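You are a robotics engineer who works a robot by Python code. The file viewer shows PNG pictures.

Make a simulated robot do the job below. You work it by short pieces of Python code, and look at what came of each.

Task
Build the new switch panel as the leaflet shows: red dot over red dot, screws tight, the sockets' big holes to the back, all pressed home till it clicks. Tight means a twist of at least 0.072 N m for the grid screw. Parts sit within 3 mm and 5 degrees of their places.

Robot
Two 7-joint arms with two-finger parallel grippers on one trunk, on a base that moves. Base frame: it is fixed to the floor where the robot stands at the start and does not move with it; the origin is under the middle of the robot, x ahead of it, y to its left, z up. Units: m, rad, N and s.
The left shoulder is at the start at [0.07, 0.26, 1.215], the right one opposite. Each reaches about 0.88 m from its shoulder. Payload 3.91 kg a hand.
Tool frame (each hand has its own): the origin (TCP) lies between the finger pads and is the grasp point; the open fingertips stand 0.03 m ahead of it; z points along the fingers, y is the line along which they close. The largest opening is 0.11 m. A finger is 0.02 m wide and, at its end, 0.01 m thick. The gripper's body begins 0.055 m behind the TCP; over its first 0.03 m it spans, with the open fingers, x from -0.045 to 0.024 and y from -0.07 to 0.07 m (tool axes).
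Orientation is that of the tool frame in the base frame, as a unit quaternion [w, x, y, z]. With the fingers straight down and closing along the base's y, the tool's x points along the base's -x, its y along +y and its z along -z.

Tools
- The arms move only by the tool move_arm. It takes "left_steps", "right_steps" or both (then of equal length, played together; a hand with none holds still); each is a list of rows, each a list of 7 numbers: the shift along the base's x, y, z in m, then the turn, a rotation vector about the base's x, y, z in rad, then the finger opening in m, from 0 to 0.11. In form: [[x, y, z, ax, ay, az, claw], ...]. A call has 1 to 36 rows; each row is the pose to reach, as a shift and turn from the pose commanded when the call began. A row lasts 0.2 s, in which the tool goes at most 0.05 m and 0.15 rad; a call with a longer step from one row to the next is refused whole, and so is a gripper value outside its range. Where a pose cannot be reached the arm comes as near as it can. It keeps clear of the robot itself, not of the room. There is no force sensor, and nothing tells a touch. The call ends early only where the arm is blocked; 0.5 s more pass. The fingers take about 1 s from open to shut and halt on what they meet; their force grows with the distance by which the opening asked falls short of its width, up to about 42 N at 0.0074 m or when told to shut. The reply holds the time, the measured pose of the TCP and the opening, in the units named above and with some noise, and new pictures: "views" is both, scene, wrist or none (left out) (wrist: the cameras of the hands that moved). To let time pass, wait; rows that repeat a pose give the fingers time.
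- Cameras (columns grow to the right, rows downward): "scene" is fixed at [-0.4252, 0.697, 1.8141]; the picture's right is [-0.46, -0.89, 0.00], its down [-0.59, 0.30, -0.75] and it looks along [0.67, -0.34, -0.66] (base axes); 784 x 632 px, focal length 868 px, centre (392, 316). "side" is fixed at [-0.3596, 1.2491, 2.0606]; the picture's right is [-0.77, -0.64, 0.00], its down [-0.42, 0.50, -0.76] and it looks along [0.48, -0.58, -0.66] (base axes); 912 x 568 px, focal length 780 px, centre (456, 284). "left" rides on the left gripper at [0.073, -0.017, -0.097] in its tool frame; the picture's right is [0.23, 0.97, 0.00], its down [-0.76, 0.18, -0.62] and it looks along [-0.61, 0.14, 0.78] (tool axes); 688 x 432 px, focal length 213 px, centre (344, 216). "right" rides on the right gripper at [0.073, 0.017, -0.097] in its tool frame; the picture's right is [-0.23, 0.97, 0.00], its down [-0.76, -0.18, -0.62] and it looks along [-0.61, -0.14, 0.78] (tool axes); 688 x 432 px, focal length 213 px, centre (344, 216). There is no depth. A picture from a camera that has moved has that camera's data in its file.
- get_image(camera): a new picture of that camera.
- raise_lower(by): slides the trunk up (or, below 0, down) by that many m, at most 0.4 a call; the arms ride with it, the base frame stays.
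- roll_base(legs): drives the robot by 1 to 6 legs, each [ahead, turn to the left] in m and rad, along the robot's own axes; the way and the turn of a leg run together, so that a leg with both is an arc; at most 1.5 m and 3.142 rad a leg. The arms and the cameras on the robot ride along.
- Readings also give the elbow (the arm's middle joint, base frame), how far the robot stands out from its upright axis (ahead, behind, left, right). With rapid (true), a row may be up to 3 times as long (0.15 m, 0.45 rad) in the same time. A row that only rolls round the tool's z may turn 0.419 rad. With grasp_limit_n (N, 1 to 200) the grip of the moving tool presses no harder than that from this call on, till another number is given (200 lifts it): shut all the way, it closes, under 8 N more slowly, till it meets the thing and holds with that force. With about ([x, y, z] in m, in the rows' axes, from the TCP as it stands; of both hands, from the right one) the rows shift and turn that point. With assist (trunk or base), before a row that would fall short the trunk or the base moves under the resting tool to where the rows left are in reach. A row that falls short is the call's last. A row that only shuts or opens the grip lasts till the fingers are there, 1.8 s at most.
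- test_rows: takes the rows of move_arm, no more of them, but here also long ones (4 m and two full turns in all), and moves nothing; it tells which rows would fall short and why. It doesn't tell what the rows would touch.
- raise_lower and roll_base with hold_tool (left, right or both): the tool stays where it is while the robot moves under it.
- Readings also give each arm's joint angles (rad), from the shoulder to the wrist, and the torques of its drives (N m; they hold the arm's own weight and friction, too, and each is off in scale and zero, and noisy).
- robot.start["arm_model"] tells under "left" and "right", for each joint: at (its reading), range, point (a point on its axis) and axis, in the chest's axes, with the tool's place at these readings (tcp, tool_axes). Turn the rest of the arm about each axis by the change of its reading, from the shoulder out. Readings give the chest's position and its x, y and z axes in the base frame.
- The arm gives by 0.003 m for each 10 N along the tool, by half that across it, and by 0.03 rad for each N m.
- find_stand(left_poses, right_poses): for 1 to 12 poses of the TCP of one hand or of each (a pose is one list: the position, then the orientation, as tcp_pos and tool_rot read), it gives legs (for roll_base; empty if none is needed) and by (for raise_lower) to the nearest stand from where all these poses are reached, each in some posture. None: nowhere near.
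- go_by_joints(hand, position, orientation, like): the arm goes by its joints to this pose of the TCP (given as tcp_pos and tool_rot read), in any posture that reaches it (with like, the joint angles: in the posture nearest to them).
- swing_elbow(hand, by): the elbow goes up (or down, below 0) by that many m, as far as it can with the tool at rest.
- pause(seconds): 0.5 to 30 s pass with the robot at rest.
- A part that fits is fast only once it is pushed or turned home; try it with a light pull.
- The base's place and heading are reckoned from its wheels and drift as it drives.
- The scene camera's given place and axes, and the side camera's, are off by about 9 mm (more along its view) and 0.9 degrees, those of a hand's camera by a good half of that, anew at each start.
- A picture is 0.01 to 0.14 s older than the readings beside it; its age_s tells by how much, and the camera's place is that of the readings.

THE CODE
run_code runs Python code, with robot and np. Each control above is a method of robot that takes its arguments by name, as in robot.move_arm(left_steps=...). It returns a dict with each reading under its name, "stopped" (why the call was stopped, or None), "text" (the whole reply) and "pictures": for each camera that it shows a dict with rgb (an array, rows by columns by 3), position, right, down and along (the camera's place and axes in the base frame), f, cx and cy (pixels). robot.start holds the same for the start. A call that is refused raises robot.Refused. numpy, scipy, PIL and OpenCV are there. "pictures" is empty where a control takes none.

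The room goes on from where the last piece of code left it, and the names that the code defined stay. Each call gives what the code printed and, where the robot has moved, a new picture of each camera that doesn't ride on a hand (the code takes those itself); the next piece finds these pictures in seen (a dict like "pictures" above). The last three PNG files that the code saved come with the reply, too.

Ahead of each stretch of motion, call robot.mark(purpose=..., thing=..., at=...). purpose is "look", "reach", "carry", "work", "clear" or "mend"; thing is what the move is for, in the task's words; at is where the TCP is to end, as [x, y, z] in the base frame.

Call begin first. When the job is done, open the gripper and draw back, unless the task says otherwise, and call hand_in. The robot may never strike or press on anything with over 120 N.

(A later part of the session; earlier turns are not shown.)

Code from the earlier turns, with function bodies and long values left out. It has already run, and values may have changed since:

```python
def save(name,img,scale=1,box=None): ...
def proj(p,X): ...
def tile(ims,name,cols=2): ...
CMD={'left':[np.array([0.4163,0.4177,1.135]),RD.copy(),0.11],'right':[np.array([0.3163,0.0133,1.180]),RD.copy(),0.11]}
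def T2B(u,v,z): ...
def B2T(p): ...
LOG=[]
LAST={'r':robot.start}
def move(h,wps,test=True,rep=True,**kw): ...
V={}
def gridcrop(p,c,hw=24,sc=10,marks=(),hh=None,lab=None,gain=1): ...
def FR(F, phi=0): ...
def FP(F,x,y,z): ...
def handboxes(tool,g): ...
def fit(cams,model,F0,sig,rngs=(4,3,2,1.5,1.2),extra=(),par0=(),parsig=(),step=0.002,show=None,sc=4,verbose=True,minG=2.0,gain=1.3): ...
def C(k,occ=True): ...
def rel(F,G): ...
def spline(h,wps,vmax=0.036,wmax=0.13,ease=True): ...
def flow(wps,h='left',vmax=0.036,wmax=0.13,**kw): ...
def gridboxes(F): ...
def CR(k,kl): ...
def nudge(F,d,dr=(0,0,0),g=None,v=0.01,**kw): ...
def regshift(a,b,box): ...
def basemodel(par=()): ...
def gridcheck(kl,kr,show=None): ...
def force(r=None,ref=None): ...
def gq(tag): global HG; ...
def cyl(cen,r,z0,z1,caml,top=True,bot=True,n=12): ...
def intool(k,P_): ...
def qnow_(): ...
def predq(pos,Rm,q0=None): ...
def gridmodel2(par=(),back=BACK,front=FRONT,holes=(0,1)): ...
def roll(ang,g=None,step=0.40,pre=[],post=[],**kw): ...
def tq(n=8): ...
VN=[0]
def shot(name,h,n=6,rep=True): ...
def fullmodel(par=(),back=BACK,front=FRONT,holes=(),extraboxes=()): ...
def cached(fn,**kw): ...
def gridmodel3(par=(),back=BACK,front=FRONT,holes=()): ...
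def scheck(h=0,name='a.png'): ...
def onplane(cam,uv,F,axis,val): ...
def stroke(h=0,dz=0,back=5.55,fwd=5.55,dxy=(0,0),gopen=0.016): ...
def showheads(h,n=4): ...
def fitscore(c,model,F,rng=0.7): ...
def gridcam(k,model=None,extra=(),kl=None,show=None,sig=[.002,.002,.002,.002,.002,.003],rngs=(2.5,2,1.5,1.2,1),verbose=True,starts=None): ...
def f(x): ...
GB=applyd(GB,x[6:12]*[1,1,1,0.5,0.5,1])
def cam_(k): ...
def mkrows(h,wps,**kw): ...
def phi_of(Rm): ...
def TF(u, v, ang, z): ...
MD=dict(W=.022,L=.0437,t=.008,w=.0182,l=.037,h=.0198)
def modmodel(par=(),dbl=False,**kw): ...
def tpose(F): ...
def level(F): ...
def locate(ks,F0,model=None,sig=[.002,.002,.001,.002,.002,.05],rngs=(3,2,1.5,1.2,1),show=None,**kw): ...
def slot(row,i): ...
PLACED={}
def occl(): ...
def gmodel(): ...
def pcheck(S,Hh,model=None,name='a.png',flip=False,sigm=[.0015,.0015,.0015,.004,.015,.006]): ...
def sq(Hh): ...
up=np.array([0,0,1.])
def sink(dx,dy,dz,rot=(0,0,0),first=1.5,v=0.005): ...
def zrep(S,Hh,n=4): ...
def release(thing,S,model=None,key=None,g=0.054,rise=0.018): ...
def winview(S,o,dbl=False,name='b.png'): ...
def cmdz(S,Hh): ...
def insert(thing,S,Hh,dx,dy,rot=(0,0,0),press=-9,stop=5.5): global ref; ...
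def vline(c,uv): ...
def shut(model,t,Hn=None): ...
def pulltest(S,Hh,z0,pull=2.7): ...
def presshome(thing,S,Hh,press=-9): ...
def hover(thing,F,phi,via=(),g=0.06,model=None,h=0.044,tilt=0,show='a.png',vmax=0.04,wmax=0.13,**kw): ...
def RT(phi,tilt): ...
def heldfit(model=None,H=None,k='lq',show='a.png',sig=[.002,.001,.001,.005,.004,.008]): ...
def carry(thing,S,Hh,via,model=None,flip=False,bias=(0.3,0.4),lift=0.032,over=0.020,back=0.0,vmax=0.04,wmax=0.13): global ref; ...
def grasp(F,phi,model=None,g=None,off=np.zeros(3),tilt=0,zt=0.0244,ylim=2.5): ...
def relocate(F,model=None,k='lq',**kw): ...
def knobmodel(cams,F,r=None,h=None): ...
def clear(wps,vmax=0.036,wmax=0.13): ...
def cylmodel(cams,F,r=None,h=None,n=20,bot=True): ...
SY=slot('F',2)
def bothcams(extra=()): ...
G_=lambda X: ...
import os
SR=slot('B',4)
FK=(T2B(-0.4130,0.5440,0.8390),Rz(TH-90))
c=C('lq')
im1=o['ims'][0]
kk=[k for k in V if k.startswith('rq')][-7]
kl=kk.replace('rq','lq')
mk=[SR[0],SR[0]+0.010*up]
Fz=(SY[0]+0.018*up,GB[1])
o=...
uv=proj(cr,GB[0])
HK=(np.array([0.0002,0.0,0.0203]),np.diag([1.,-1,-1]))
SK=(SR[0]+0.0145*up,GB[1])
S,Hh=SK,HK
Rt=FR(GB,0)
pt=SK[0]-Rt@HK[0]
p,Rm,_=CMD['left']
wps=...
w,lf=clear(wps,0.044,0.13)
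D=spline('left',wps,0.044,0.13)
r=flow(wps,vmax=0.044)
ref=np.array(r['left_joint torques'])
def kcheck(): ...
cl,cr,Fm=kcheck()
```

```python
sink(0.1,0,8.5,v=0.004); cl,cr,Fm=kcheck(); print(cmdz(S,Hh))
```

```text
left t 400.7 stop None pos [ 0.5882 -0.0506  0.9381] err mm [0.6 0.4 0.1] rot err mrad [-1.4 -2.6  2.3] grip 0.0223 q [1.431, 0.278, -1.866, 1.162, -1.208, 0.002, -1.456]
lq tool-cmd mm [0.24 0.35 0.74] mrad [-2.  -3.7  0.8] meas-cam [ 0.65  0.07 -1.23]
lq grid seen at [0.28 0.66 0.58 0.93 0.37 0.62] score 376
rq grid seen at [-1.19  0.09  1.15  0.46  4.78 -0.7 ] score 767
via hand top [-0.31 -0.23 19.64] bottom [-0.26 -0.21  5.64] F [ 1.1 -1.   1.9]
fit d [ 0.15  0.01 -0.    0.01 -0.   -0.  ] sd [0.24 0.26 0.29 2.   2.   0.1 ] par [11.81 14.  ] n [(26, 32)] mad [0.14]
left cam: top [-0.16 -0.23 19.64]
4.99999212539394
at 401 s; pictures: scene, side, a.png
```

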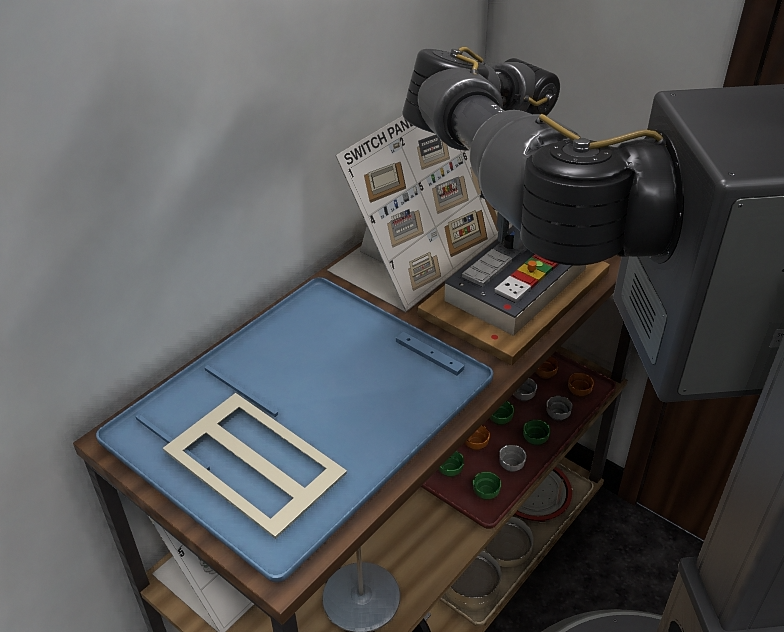

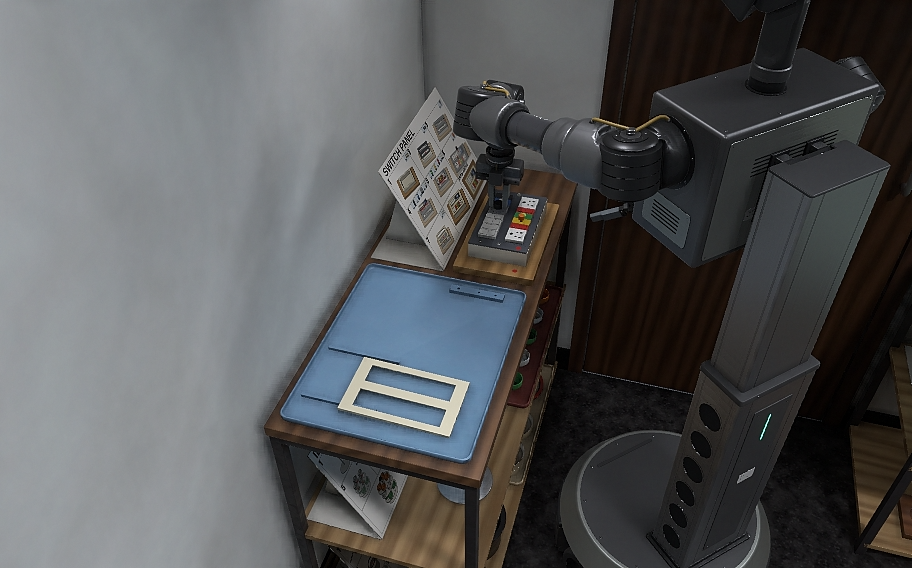

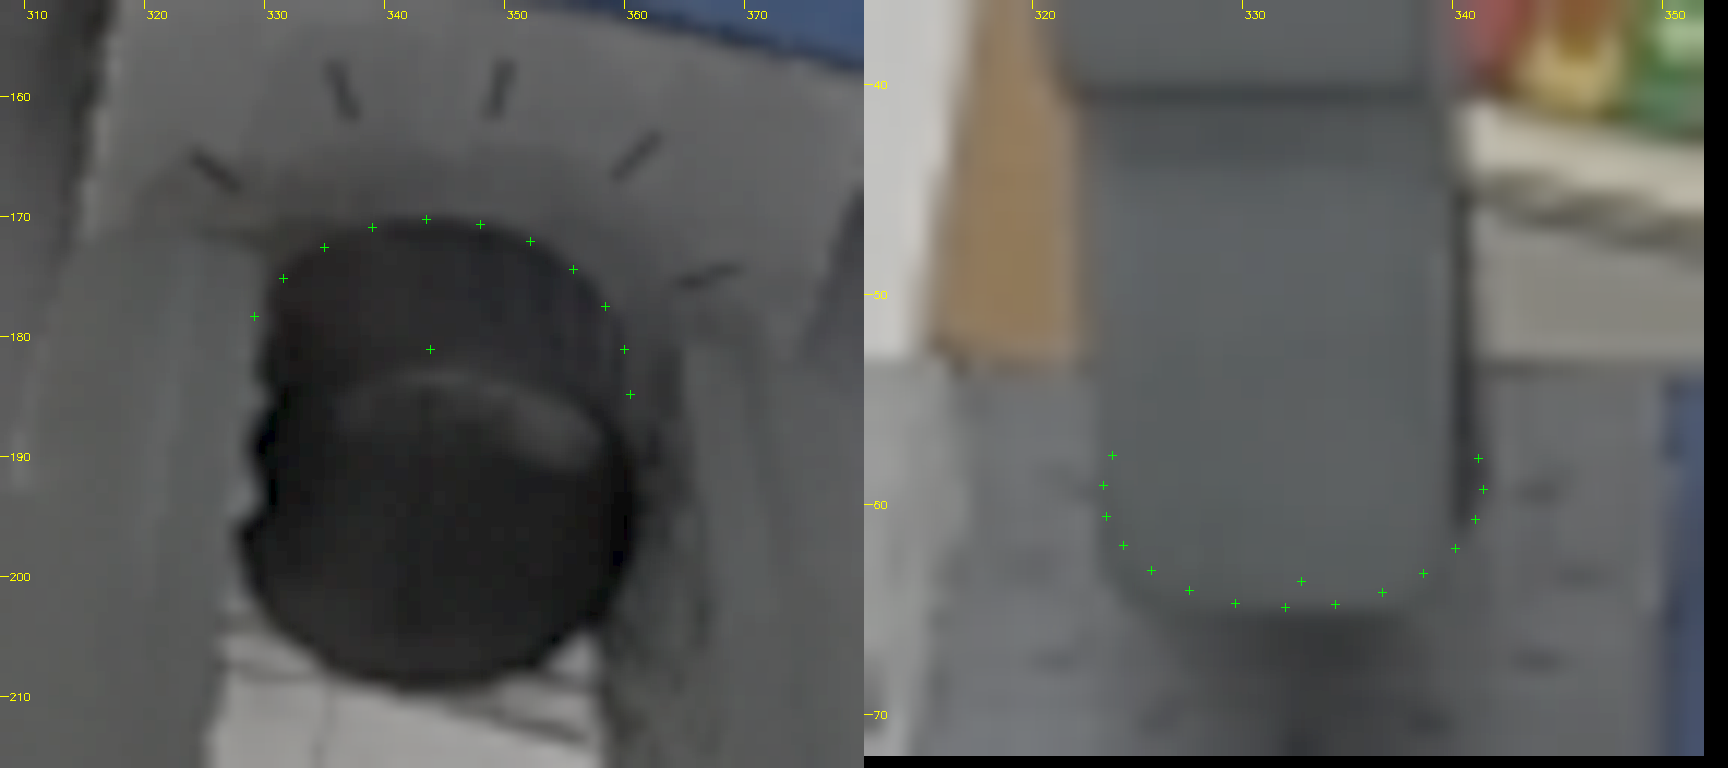

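```python
ref=np.array(LAST['r']['left_joint torques'])
robot.mark(purpose='work',thing='knob',at=[float(x) for x in pt])
nudge(GB,(0.1,0.2,-10-cmdz(S,Hh)),v=0.005,rep=False); cl,cr,Fm=kcheck(); z=zrep(S,Hh,6)
```

```text
lq tool-cmd mm [ 0.03 -0.65  9.69] mrad [-1.8 -4.3  2.7] meas-cam [-0.8   0.32 -0.72]
lq grid seen at [0.75 0.13 0.18 0.98 0.65 1.28] score 342
rq grid seen at [-1.53  0.97 -0.11  1.53  1.63 -3.15] score 829
via hand top [ 0.19 -0.08 13.99] bottom [ 0.25 -0.05 -0.01] F [-1.6  3.4 19.8]
fit d [ 0.2   0.03 -0.03 -0.01 -0.   -0.  ] sd [0.23 0.24 0.29 2.   2.   0.1 ] par [11.78 13.95] n [(27, 32)] mad [0.11]
left cam: top [ 0.4  -0.05 13.96]
  top read [ 0.9   0.05 -0.31] cmd [  0.21   0.2  -10.  ] F [-1.6  3.4 19.8] w 0.0223
at 402 s; pictures: scene, side, a.png
```

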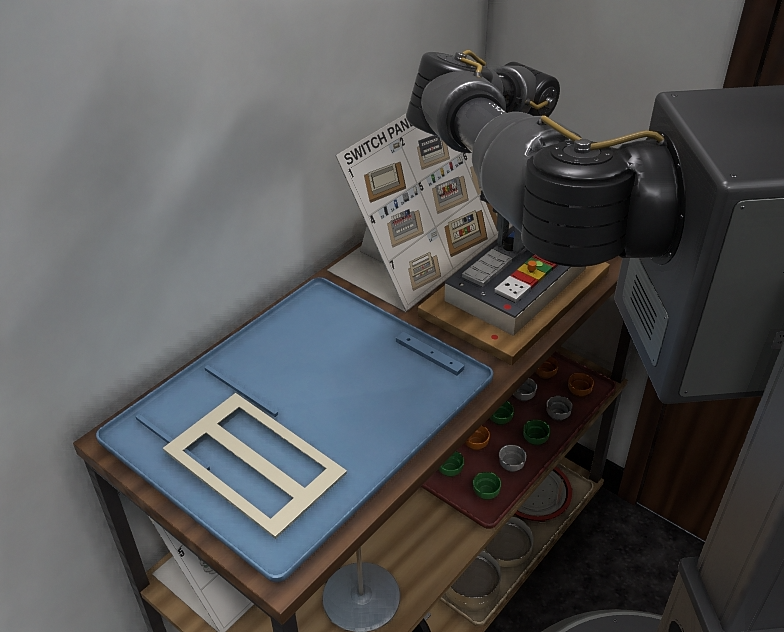

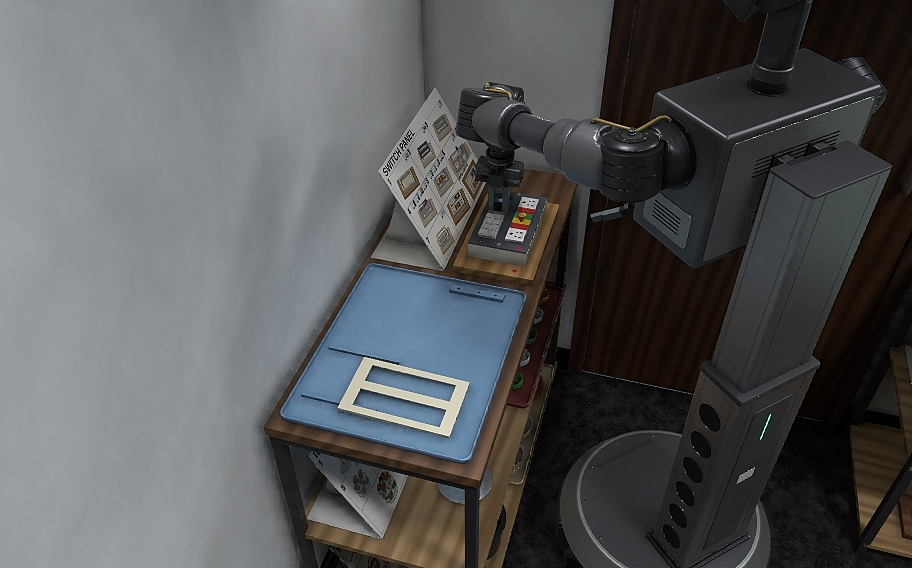

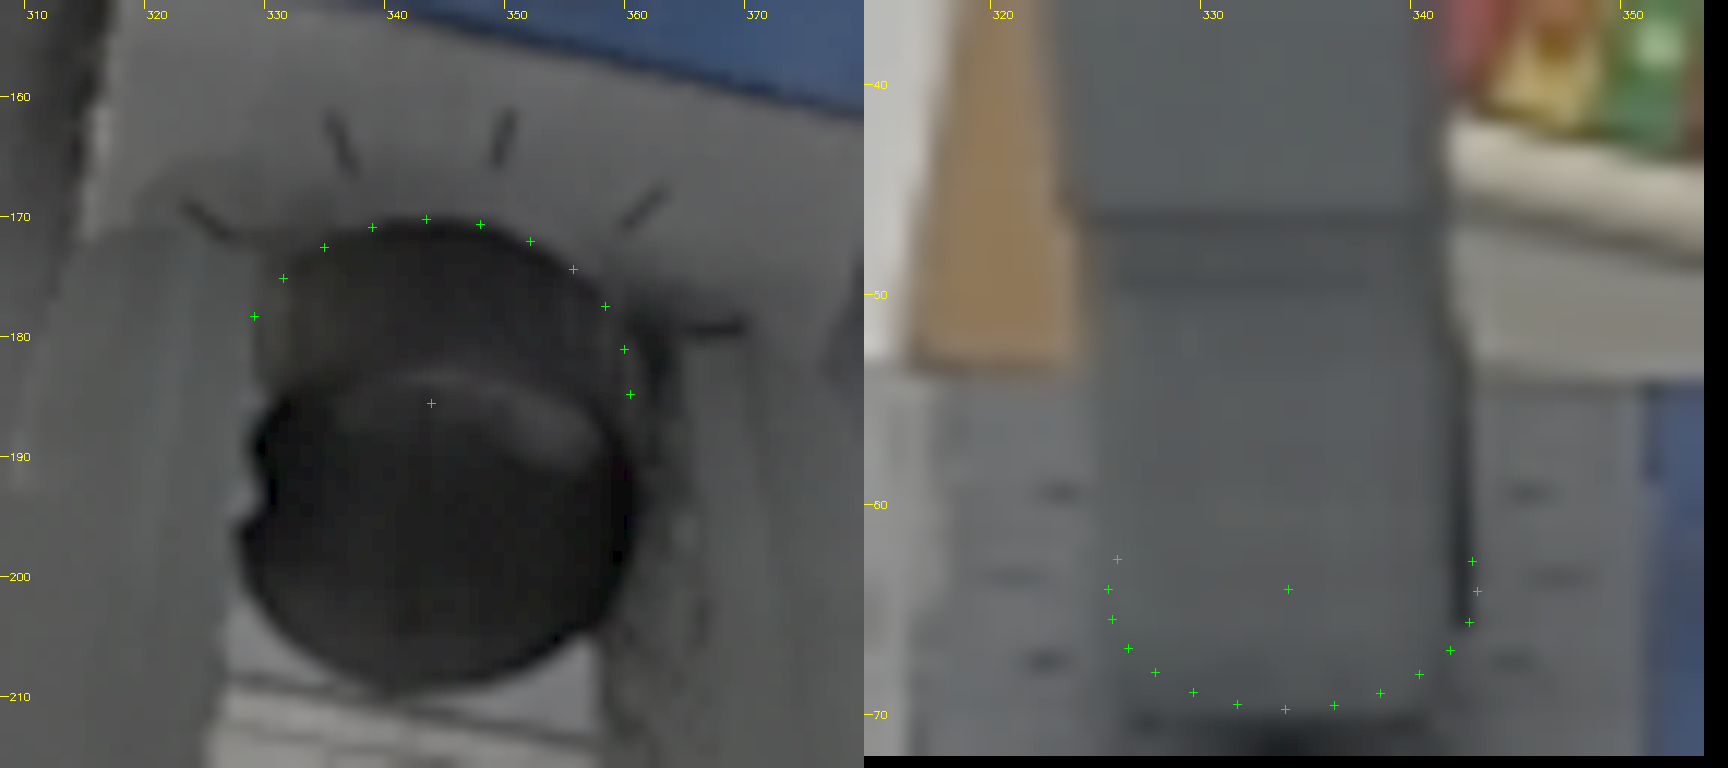

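```python
nudge(GB,(0,0,2.5-cmdz(S,Hh)),v=0.007,rep=False); cl,cr,Fm=kcheck(); z=zrep(S,Hh,6)
```

```text
lq tool-cmd mm [ 0.31 -0.92 -0.32] mrad [-1.6 -5.   1.5] meas-cam [-1.74  0.05 -0.11]
lq grid seen at [ 1.48  0.77 -0.15  1.62 -0.07  1.37] score 333
rq grid seen at [-1.41  0.8  -0.83  2.57  0.87 -3.34] score 796
via hand top [-0.17 -0.55 16.78] bottom [-0.12 -0.52  2.78] F [-0.2  0.6 -2.2]
fit d [ 0.14  0.08 -0.01  0.01  0.01 -0.  ] sd [0.23 0.25 0.29 2.   2.   0.1 ] par [11.8  13.98] n [(27, 32)] mad [0.11]
left cam: top [-0.03 -0.47 16.77]
  top read [1.25 0.21 2.18] cmd [0.21 0.2  2.5 ] F [-0.2  0.6 -2.2] w 0.0223
at 403 s; pictures: scene, side, a.png
```

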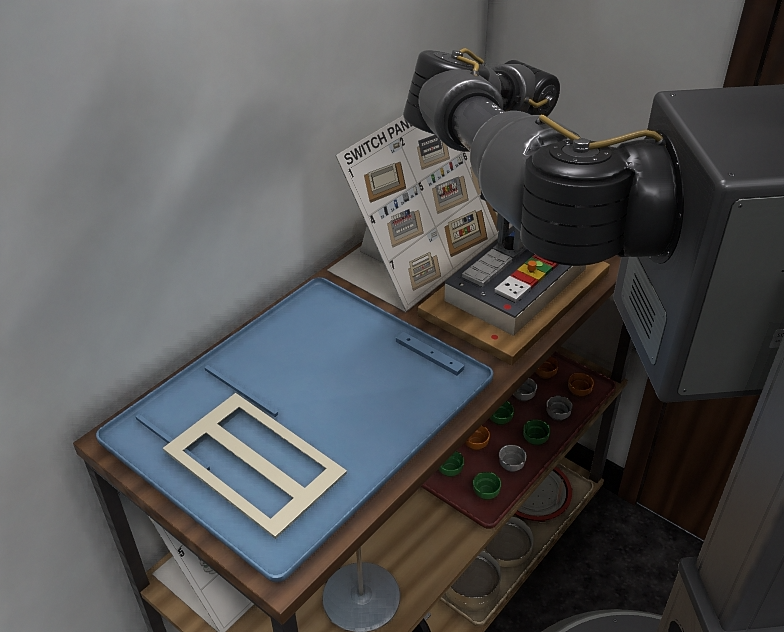

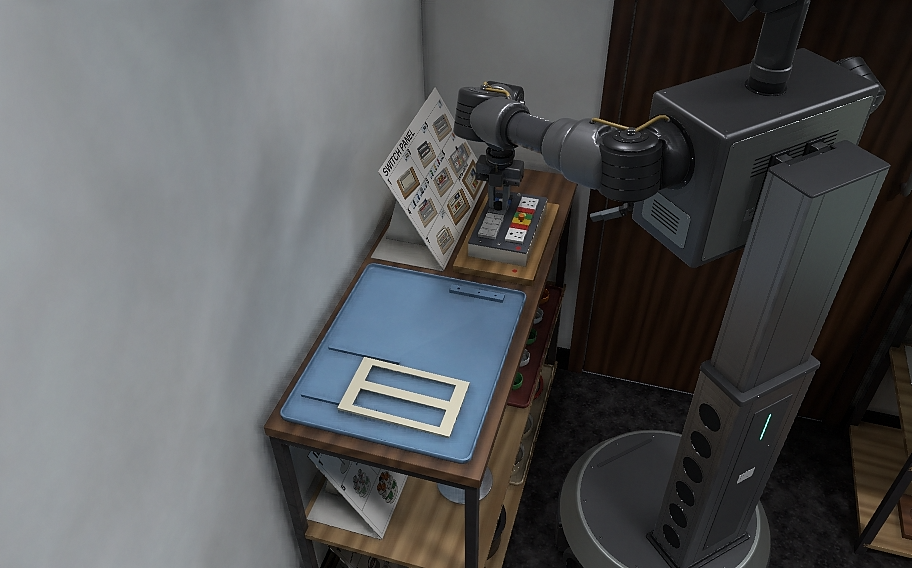

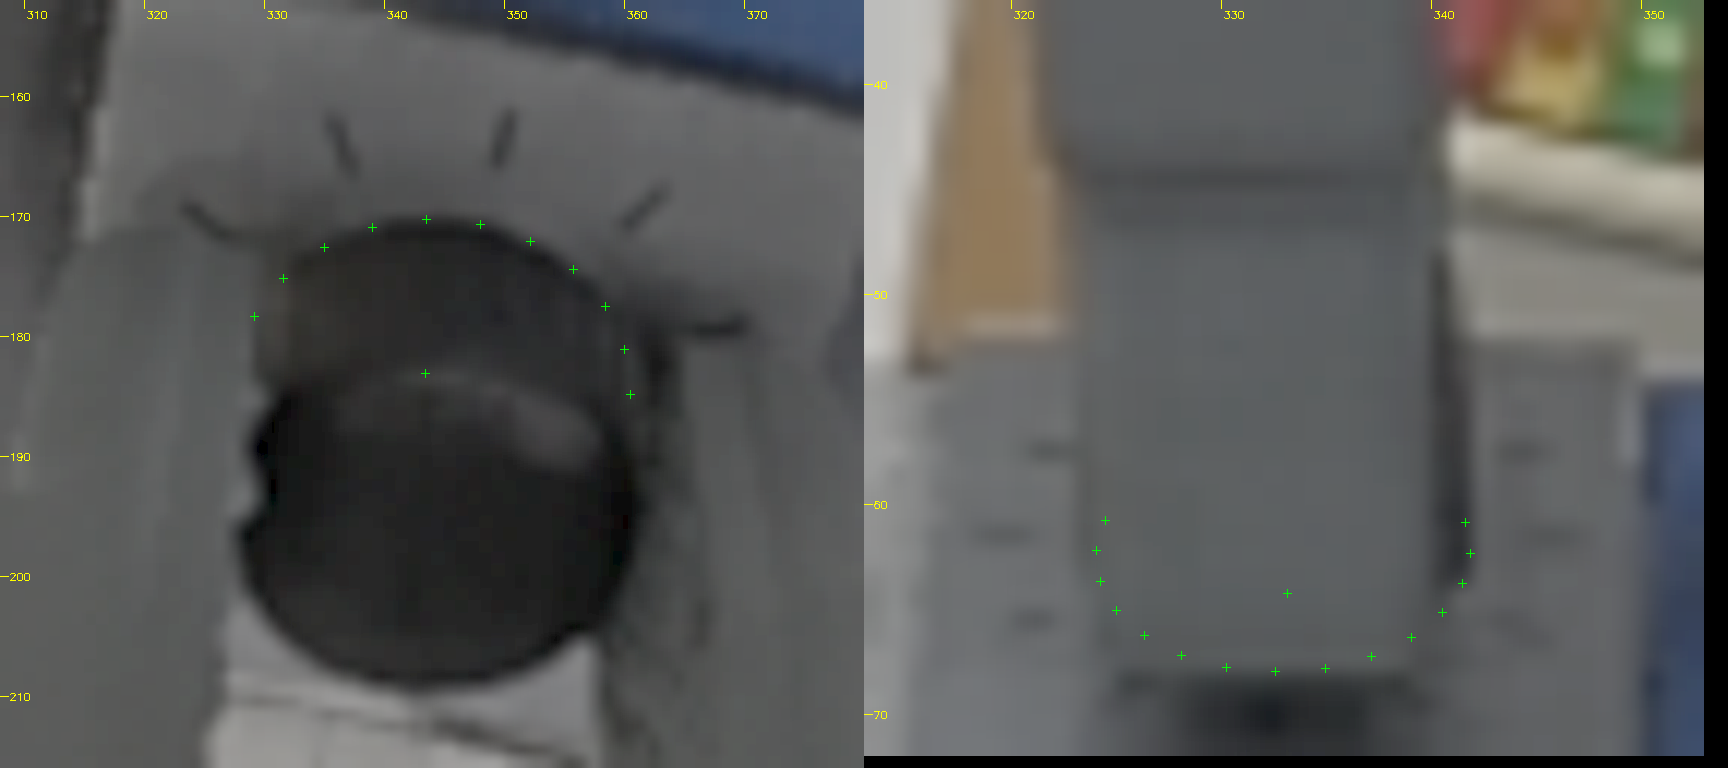

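```python
kp,kq='rq%d'%(VN[0]-3),'rq%d'%(VN[0]-1); print([k for k in V if k.startswith('rq')][-4:],kp,kq)
uv=proj(cr,SR[0])
tile([gridcrop(V[kp],uv+[0,6],45,9,hh=26,gain=1.3,lab='pressed'),gridcrop(V[kq],uv+[0,6],45,9,hh=26,gain=1.3,lab='pulled')],'a.png',2)
print(MD)
prev=None
for i,(h,cm,rr) in enumerate(LOG):
    if h!='left': continue
    g_=GB[1].T@(cm[0]-GB[0])*1e3; rd=GB[1].T@(np.array(rr['left_tcp_pos'])-GB[0])*1e3
    if rr['time']>170 and abs(g_[0])<100 and abs(g_[1])<50 and g_[2]<62:
        F_=force(rr,np.array(prev['left_joint torques'])) if prev else 0
        print(i,rr['time'],round(rr['time']-prev['time'],1),np.round(g_,1),'z read',round(rd[2],1),'g',round(float(cm[2]),3),rr['left_grip_width'],'dFz',F_[2])
    prev=rr
```

```text
['rq137', 'rq138', 'rq139', 'rq141'] rq139 rq141
{'W': 0.02205, 'L': 0.0439, 't': 0.0085, 'w': 0.0182, 'l': 0.0372, 'h': 0.0197}
96 180.7 2.8 [-80.   33.9  56. ] z read 56.7 g 0.0 0.0429 dFz -13.4
97 181.9 1.2 [-79.9  35.   44. ] z read 44.9 g 0.0 0.0429 dFz 1.9
98 182.7 0.8 [-79.9  34.6  34.3] z read 36.6 g 0.0 0.0429 dFz 7.7
99 183.3 0.6 [-79.9  34.6  30.3] z read 34.0 g 0.0 0.0429 dFz -0.3
100 183.8 0.5 [-79.9  34.6  26.3] z read 32.1 g 0.0 0.0429 dFz 4.4
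101 184.3 0.5 [-79.9  34.6  22.3] z read 32.0 g 0.0 0.0429 dFz 9.3
102 185.0 0.7 [-79.9  34.3  35.8] z read 32.1 g 0.0 0.0429 dFz -30.7
103 186.9 1.9 [-79.9  34.3  53.8] z read 53.9 g 0.056 0.0555 dFz 7.8
107 195.2 3.5 [-57.7  34.3  54.8] z read 54.0 g 0.0 0.0427 dFz -23.9
108 196.3 1.1 [-57.8  34.3  37.1] z read 37.1 g 0.0 0.0427 dFz 4.0
109 197.3 1.0 [-57.8  34.3  22.6] z read 31.5 g 0.0 0.0427 dFz 12.1
110 197.9 0.6 [-57.8  34.3  34.4] z read 31.7 g 0.0 0.0427 dFz -22.6
111 199.3 1.4 [-57.8  34.3  52.4] z read 52.7 g 0.056 0.0589 dFz 6.9
115 211.7 4.9 [-33.7  34.3  53.5] z read 53.6 g 0.0 0.0427 dFz -30.2
116 212.8 1.1 [-33.7  34.1  35.8] z read 38.3 g 0.0 0.0427 dFz 5.4
117 213.7 0.9 [-33.7  34.1  21.3] z read 31.3 g 0.0 0.0427 dFz 13.9
118 214.4 0.7 [-33.7  34.1  34.1] z read 31.4 g 0.0 0.0427 dFz -24.9
119 215.8 1.4 [-33.7  34.1  52.1] z read 51.6 g 0.056 0.0561 dFz 7.0
123 228.9 3.9 [-13.5  34.3  55.5] z read 55.9 g 0.0 0.0426 dFz -9.3
124 230.0 1.1 [-13.5  34.9  37.8] z read 38.7 g 0.0 0.0426 dFz 3.4
125 230.9 0.9 [-13.5  34.9  23.3] z read 31.4 g 0.0 0.0426 dFz 12.8
126 231.6 0.7 [-13.5  34.9  34.8] z read 31.5 g 0.0 0.0426 dFz -20.0
127 233.6 2.0 [-13.5  34.9  52.8] z read 51.1 g 0.056 0.0557 dFz 4.4
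131 245.5 4.5 [24.3 34.8 54.7] z read 53.4 g 0.0 0.0428 dFz -23.9
132 246.2 0.7 [23.8 33.8 52.2] z read 52.9 g 0.0 0.0428 dFz 1.8
133 247.2 1.0 [23.3 33.5 47.2] z read 48.2 g 0.0 0.0428 dFz -0.3
134 248.1 0.9 [23.6 34.  37. ] z read 36.1 g 0.0 0.0428 dFz 0.7
135 249.1 1.0 [23.6 34.  21.5] z read 31.6 g 0.0 0.0428 dFz 17.2
136 249.8 0.7 [23.6 34.  34.4] z read 31.6 g 0.0 0.0428 dFz -21.7
137 251.6 1.8 [23.6 34.  52.4] z read 51.6 g 0.056 0.0559 dFz 4.4
141 261.7 3.8 [55.6 34.3 56.3] z read 56.2 g 0.0 0.0427 dFz -23.3
142 262.8 1.1 [56.4 34.3 38.6] z read 39.4 g 0.0 0.0427 dFz 2.5
143 263.7 0.9 [56.4 34.3 24.1] z read 32.6 g 0.0 0.0427 dFz 14.5
144 264.4 0.7 [56.4 34.3 35.3] z read 32.7 g 0.0 0.0427 dFz -21.8
145 265.6 1.2 [56.5 34.3 57.3] z read 56.6 g 0.056 0.0558 dFz 5.8
149 277.8 5.3 [80.2 34.5 56.2] z read 56.9 g 0.0 0.0427 dFz -36.9
150 279.0 1.2 [80.1 34.6 38.5] z read 41.4 g 0.0 0.0427 dFz 1.8
151 280.0 1.0 [80.1 34.6 24. ] z read 33.0 g 0.0 0.0427 dFz 15.5
152 280.7 0.7 [80.1 34.6 35.9] z read 33.1 g 0.0 0.0427 dFz -20.4
153 282.0 1.3 [80.1 34.6 57.9] z read 57.4 g 0.056 0.0555 dFz 4.5
157 292.3 4.1 [-70.4 -33.4  57. ] z read 57.9 g 0.0 0.0424 dFz -14.1
158 293.5 1.2 [-70.9 -33.8  39.3] z read 38.8 g 0.0 0.0424 dFz 0.1
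159 294.5 1.0 [-70.9 -33.8  23.8] z read 34.7 g 0.0 0.0424 dFz 21.9
160 295.3 0.8 [-70.9 -33.8  37.6] z read 37.7 g 0.0 0.0424 dFz -22.8
161 296.3 1.0 [-70.8 -33.8  57.3] z read 57.7 g 0.0 0.0424 dFz 0.6
162 297.6 1.3 [-70.9 -33.7  39.3] z read 39.4 g 0.0 0.0424 dFz 1.6
163 298.7 1.1 [-70.9 -33.7  21.8] z read 33.8 g 0.0 0.0424 dFz 24.4
164 299.6 0.9 [-70.9 -33.7  36.8] z read 33.8 g 0.0 0.0424 dFz -31.1
165 300.8 1.2 [-70.9 -33.7  56.8] z read 55.9 g 0.056 0.0557 dFz 7.3
169 309.6 3.7 [-35.2 -33.5  56.6] z read 57.7 g 0.0 0.0427 dFz -9.9
170 310.8 1.2 [-34.8 -33.5  38.9] z read 40.1 g 0.0 0.0427 dFz 3.3
171 311.9 1.1 [-34.8 -33.5  23.4] z read 32.5 g 0.0 0.0427 dFz 18.9
172 312.6 0.7 [-34.8 -33.5  35.8] z read 32.6 g 0.0 0.0427 dFz -28.5
173 314.0 1.4 [-34.8 -33.5  55.8] z read 55.7 g 0.056 0.0558 dFz 9.0
177 322.4 3.5 [-11.  -33.5  56. ] z read 55.6 g 0.0 0.0432 dFz -10.7
178 323.5 1.1 [-11.5 -33.5  38.3] z read 41.3 g 0.0 0.0432 dFz 6.2
179 324.6 1.1 [-11.5 -33.5  22.8] z read 32.3 g 0.0 0.0432 dFz 14.3
180 325.2 0.6 [-11.5 -33.5  35.2] z read 32.4 g 0.0 0.0432 dFz -24.5
181 326.5 1.3 [-11.5 -33.5  55.2] z read 55.2 g 0.056 0.0549 dFz 4.9
185 337.9 4.9 [ 11.6 -33.5  56.6] z read 57.4 g 0.0 0.0427 dFz -44.2
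186 339.1 1.2 [ 11.9 -33.5  38.9] z read 40.4 g 0.0 0.0427 dFz 5.3
187 340.2 1.1 [ 11.9 -33.5  23.4] z read 33.2 g 0.0 0.0427 dFz 15.8
188 340.9 0.7 [ 11.9 -33.5  36. ] z read 33.3 g 0.0 0.0427 dFz -28.7
189 342.5 1.6 [ 12.  -33.5  56. ] z read 54.7 g 0.056 0.0558 dFz 9.2
193 352.6 4.1 [ 33.6 -33.5  55.3] z read 54.1 g 0.0 0.0428 dFz -35.1
194 353.8 1.2 [ 33.5 -34.4  46.3] z read 46.1 g 0.0 0.0428 dFz 1.5
195 354.8 1.0 [ 33.6 -33.9  37.6] z read 39.1 g 0.0 0.0428 dFz 1.3
196 355.8 1.0 [ 33.6 -33.9  22.1] z read 31.4 g 0.0 0.0428 dFz 17.0
197 356.6 0.8 [ 33.6 -33.9  34.8] z read 31.5 g 0.0 0.0428 dFz -23.4
198 358.0 1.4 [ 33.6 -33.9  54.8] z read 53.8 g 0.056 0.0557 dFz 2.5
202 371.0 7.2 [ 68.3 -33.6  55.9] z read 55.0 g 0.0 0.0428 dFz -7.2
203 371.7 0.7 [ 69.8 -34.5  53.4] z read 54.6 g 0.0 0.0428 dFz 0.4
204 372.8 1.1 [ 69.8 -34.2  38.2] z read 40.4 g 0.0 0.0428 dFz 0.2
205 373.8 1.0 [ 69.8 -34.2  21.7] z read 33.6 g 0.0 0.0428 dFz 23.0
206 374.7 0.9 [ 69.8 -34.2  36.3] z read 33.6 g 0.0 0.0428 dFz -28.9
207 376.5 1.8 [ 69.8 -34.2  56.3] z read 57.2 g 0.056 0.0557 dFz 5.0
213 385.0 1.0 [-12.9 -34.3  51.3] z read 51.8 g 0.0 0.0122 dFz 1.9
214 386.2 1.2 [-12.6 -34.3  34.3] z read 40.4 g 0.0 0.0122 dFz 11.8
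215 386.7 0.5 [-12.6 -34.3  30.8] z read 40.3 g 0.0 0.0122 dFz 6.5
216 387.3 0.6 [-12.6 -34.3  43.3] z read 40.7 g 0.0 0.0122 dFz -24.9
221 399.6 5.1 [22.6 33.9 56.8] z read 56.7 g 0.0 0.0223 dFz -39.1
222 400.7 1.1 [22.7 33.9 48.3] z read 48.4 g 0.0 0.0223 dFz 1.9
223 401.8 1.1 [22.8 34.1 33.3] z read 42.6 g 0.0 0.0223 dFz 19.8
224 402.7 0.9 [22.8 34.1 45.8] z read 45.4 g 0.0 0.0223 dFz -22.1
at 403 s; pictures: a.png
```

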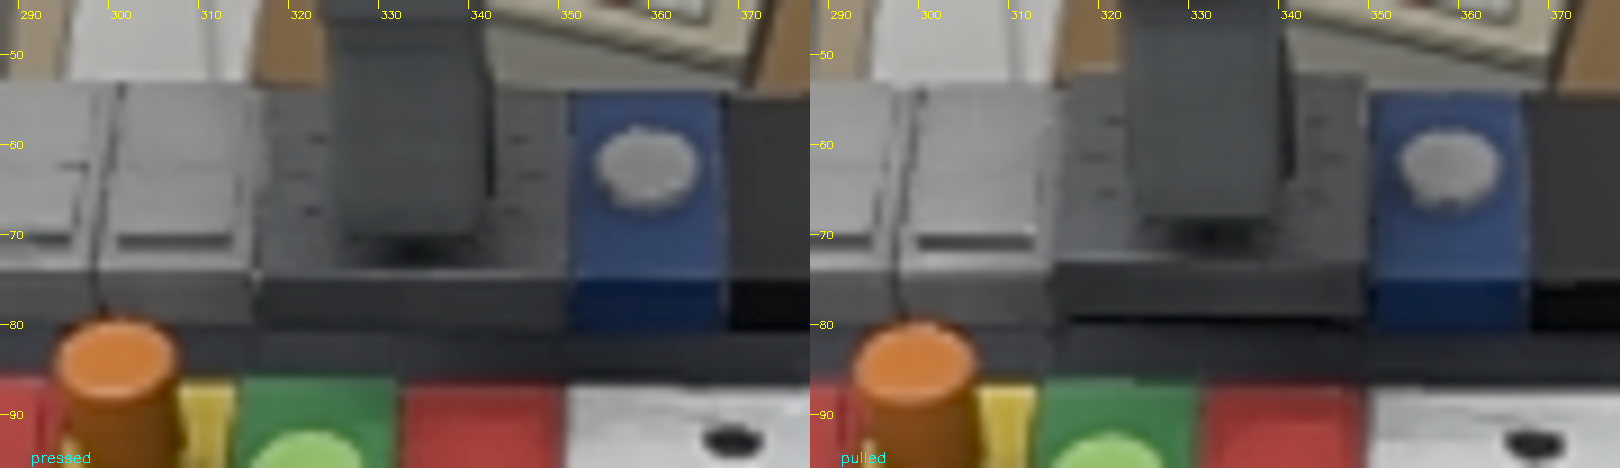

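```python
robot.mark(purpose='mend',thing='regulator',at=[float(x) for x in pt+0.023*up])
nudge(GB,(0,0,23-cmdz(S,Hh)),v=0.011,rep=False)
Sreg,Mreg=PLACED.pop(('B',4))
shot('lq','left',8); shot('rq','right',8)
Hreg=(HK[0]+np.array([0,0,0.014]),HK[1])
a,Ra=C('lq')['tool']; Fm=(a+Ra@Hreg[0],Ra@Hreg[1])
exk=[(Fm,np.array(lo)-.001,np.array(hi)+.001) for lo,hi in Mreg()[1]]+[(Fm,np.array([-.013,-.013,0]),np.array([.013,.013,.015])),(GB,np.array([-.020,-.042,0]),np.array([-.003,-.026,.028]))]
cl,cr=bothcams(extra=exk); os.remove('b.png'); os.remove('c.png')
a,Ra=cl['tool']; Fm=(a+Ra@Hreg[0],Ra@Hreg[1]); cr['occ']=cr['occ'][:5]+handboxes(cl['tool'],V['lq']['grip'])
o=fit([cl,cr],Mreg,Fm,[.0015,.0015,.0015,.01,.01,.03],rngs=(2.5,2,1.5,1.2,1),step=0.001,extra=occl()+exk[-2:],sc=8,gain=1.8,show='a.png')
print('via hand',np.round(rel(Fm,SR),2)); print('seen',np.round(rel(o['F'],SR),2),'F',force(ref=ref))
```

```text
lq tool-cmd mm [ 0.31 -0.65 -0.38] mrad [-1.2 -1.1  0.7] meas-cam [ 0.88 -0.72  0.  ]
lq grid seen at [ 0.78  0.28  0.56  1.67 -0.09  0.13] score 391
rq grid seen at [-1.41  0.57 -0.8   0.83  1.94 -4.52] score 776
fit d [ -0.09   0.39   0.48  -6.23  -8.61 -11.72] sd [0.08 0.1  0.1  4.12 4.02 4.4 ]  n [(179, 187), (335, 348)] mad [0.25, 0.31]
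via hand [[ 0.23  0.03 22.5 ]
 [-1.08 -1.44  0.54]]
seen [[  0.14   0.42  22.98]
 [ -7.29 -10.06 -11.19]] F [-0.1  0.8 -3.4]
at 404 s; pictures: scene, side, a.png
```

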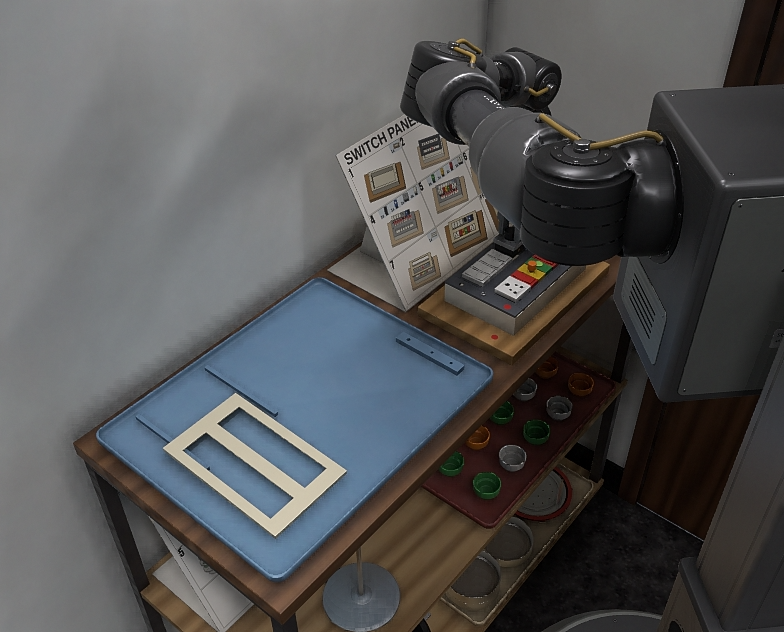

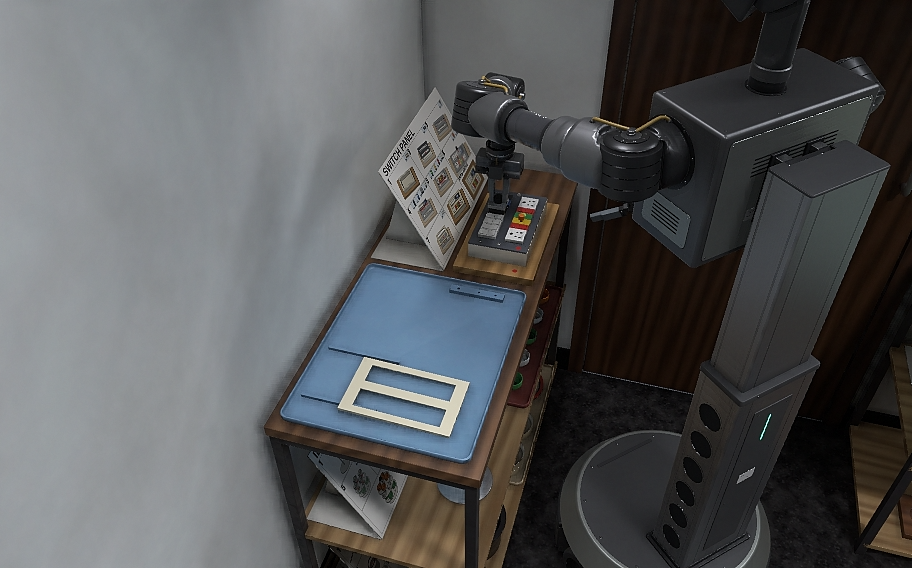

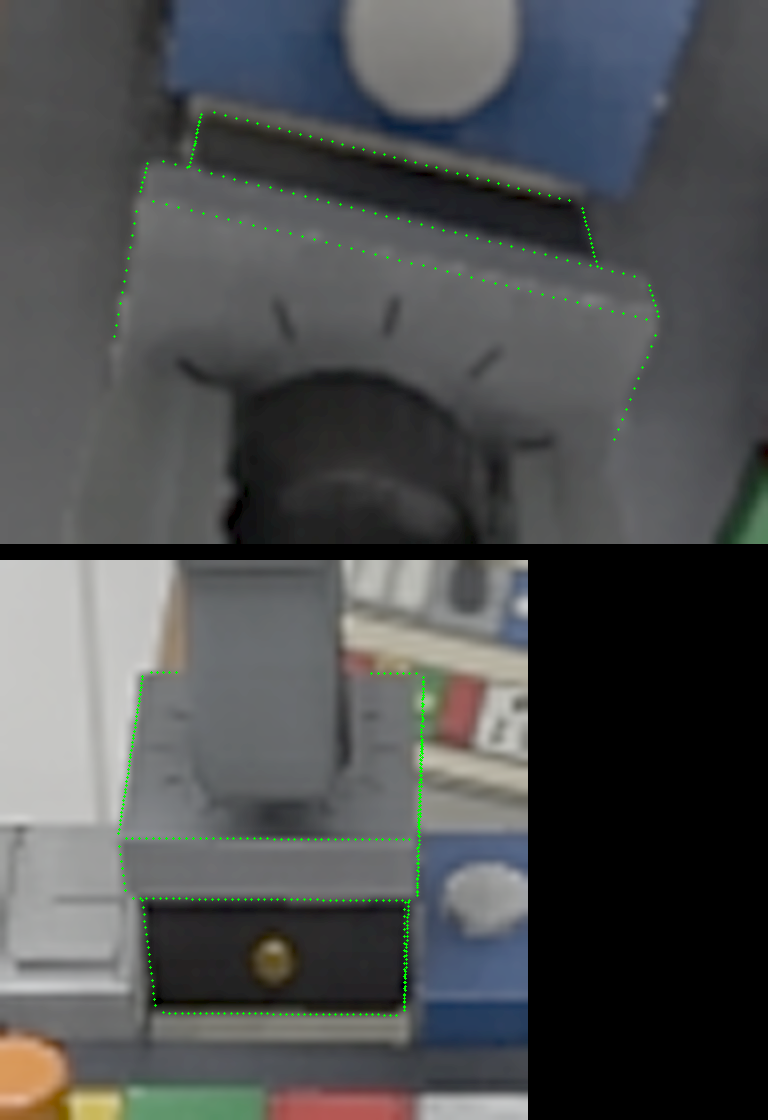

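```python
robot.mark(purpose='mend',thing='regulator',at=[float(x) for x in pt])
sink(-0.2,-0.2,cmdz(S,Hh)-4.5,rot=(0,0,9),v=0.006); z=zrep(S,Hh,6)
```

```text
left t 404.8 stop None pos [ 0.5882 -0.051   0.9376] err mm [ 0.6 -0.1  0.1] rot err mrad [-2.5 -4.3  2.2] grip 0.0223 q [1.428, 0.278, -1.861, 1.162, -1.21, -0.002, -1.447]
  top read [0.68 0.61 5.03] cmd [0.01 0.01 4.5 ] F [ 1.1 -0.1 -1.4] w 0.0223
at 405 s; pictures: scene, side
```

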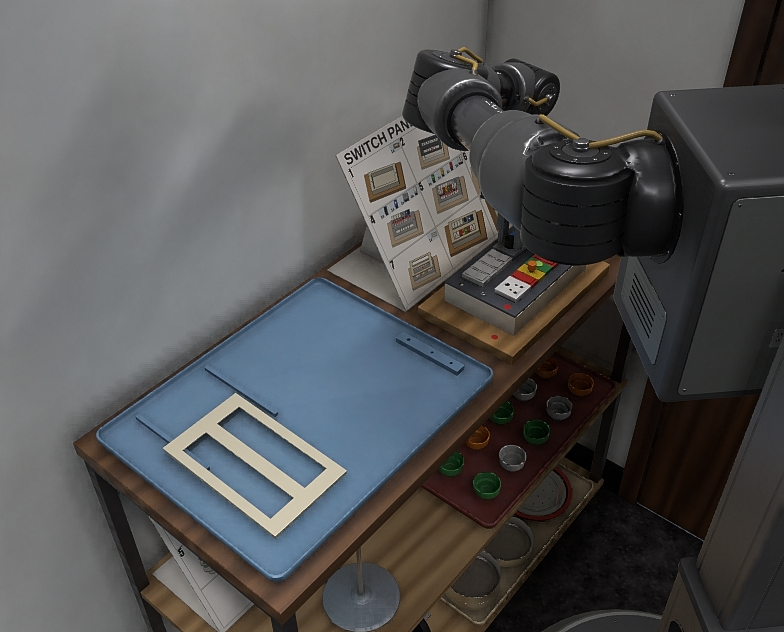

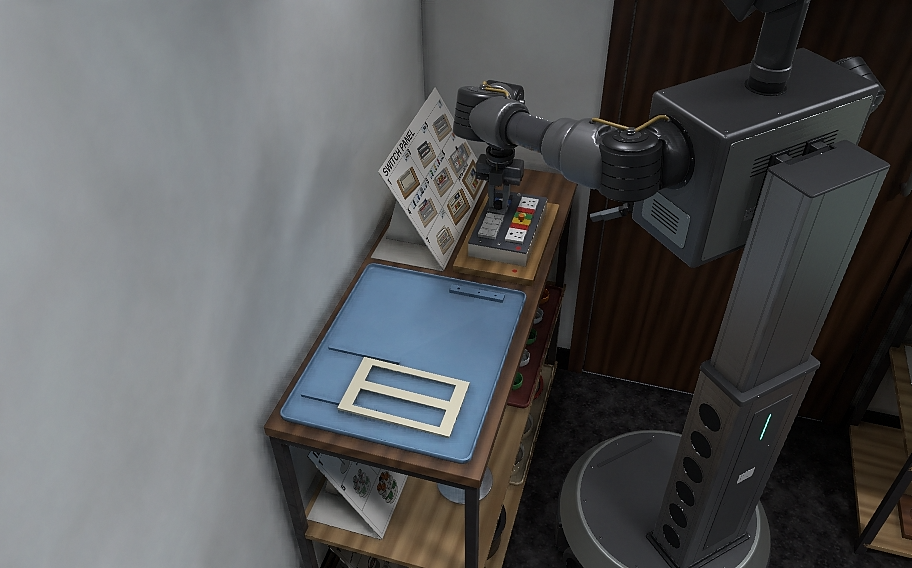

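```python
ref=np.array(LAST['r']['left_joint torques'])
robot.mark(purpose='work',thing='regulator',at=[float(x) for x in pt])
nudge(GB,(0,0,-12-cmdz(S,Hh)),v=0.005,rep=False); z=zrep(S,Hh,8); shot('rq','right',6); kp='rq%d'%VN[0]; kpl='lq%d'%VN[0]
assert z[0]<1.2
nudge(GB,(0,0,2.6-cmdz(S,Hh)),v=0.005,rep=False); z2=zrep(S,Hh,8); shot('rq','right',6)
uv=proj(cr,SR[0])
tile([gridcrop(V[kp],uv+[0,6],45,9,hh=26,gain=1.3,lab='pressed'),gridcrop(V['rq'],uv+[0,6],45,9,hh=26,gain=1.3,lab='pulled'),gridcrop(V[kpl],(344,175),45,9,hh=26,gain=1.8),gridcrop(V['lq'],(344,175),45,9,hh=26,gain=1.8)],'a.png',2)
```

```text
top read [ 0.15 -0.32 -0.87] cmd [  0.01   0.01 -12.  ] F [ 0.4  2.9 21.7] w 0.0223
  top read [1.27 0.64 1.49] cmd [0.01 0.01 2.6 ] F [ 0.3  0.6 -0.4] w 0.0223
at 407 s; pictures: scene, side, a.png
```

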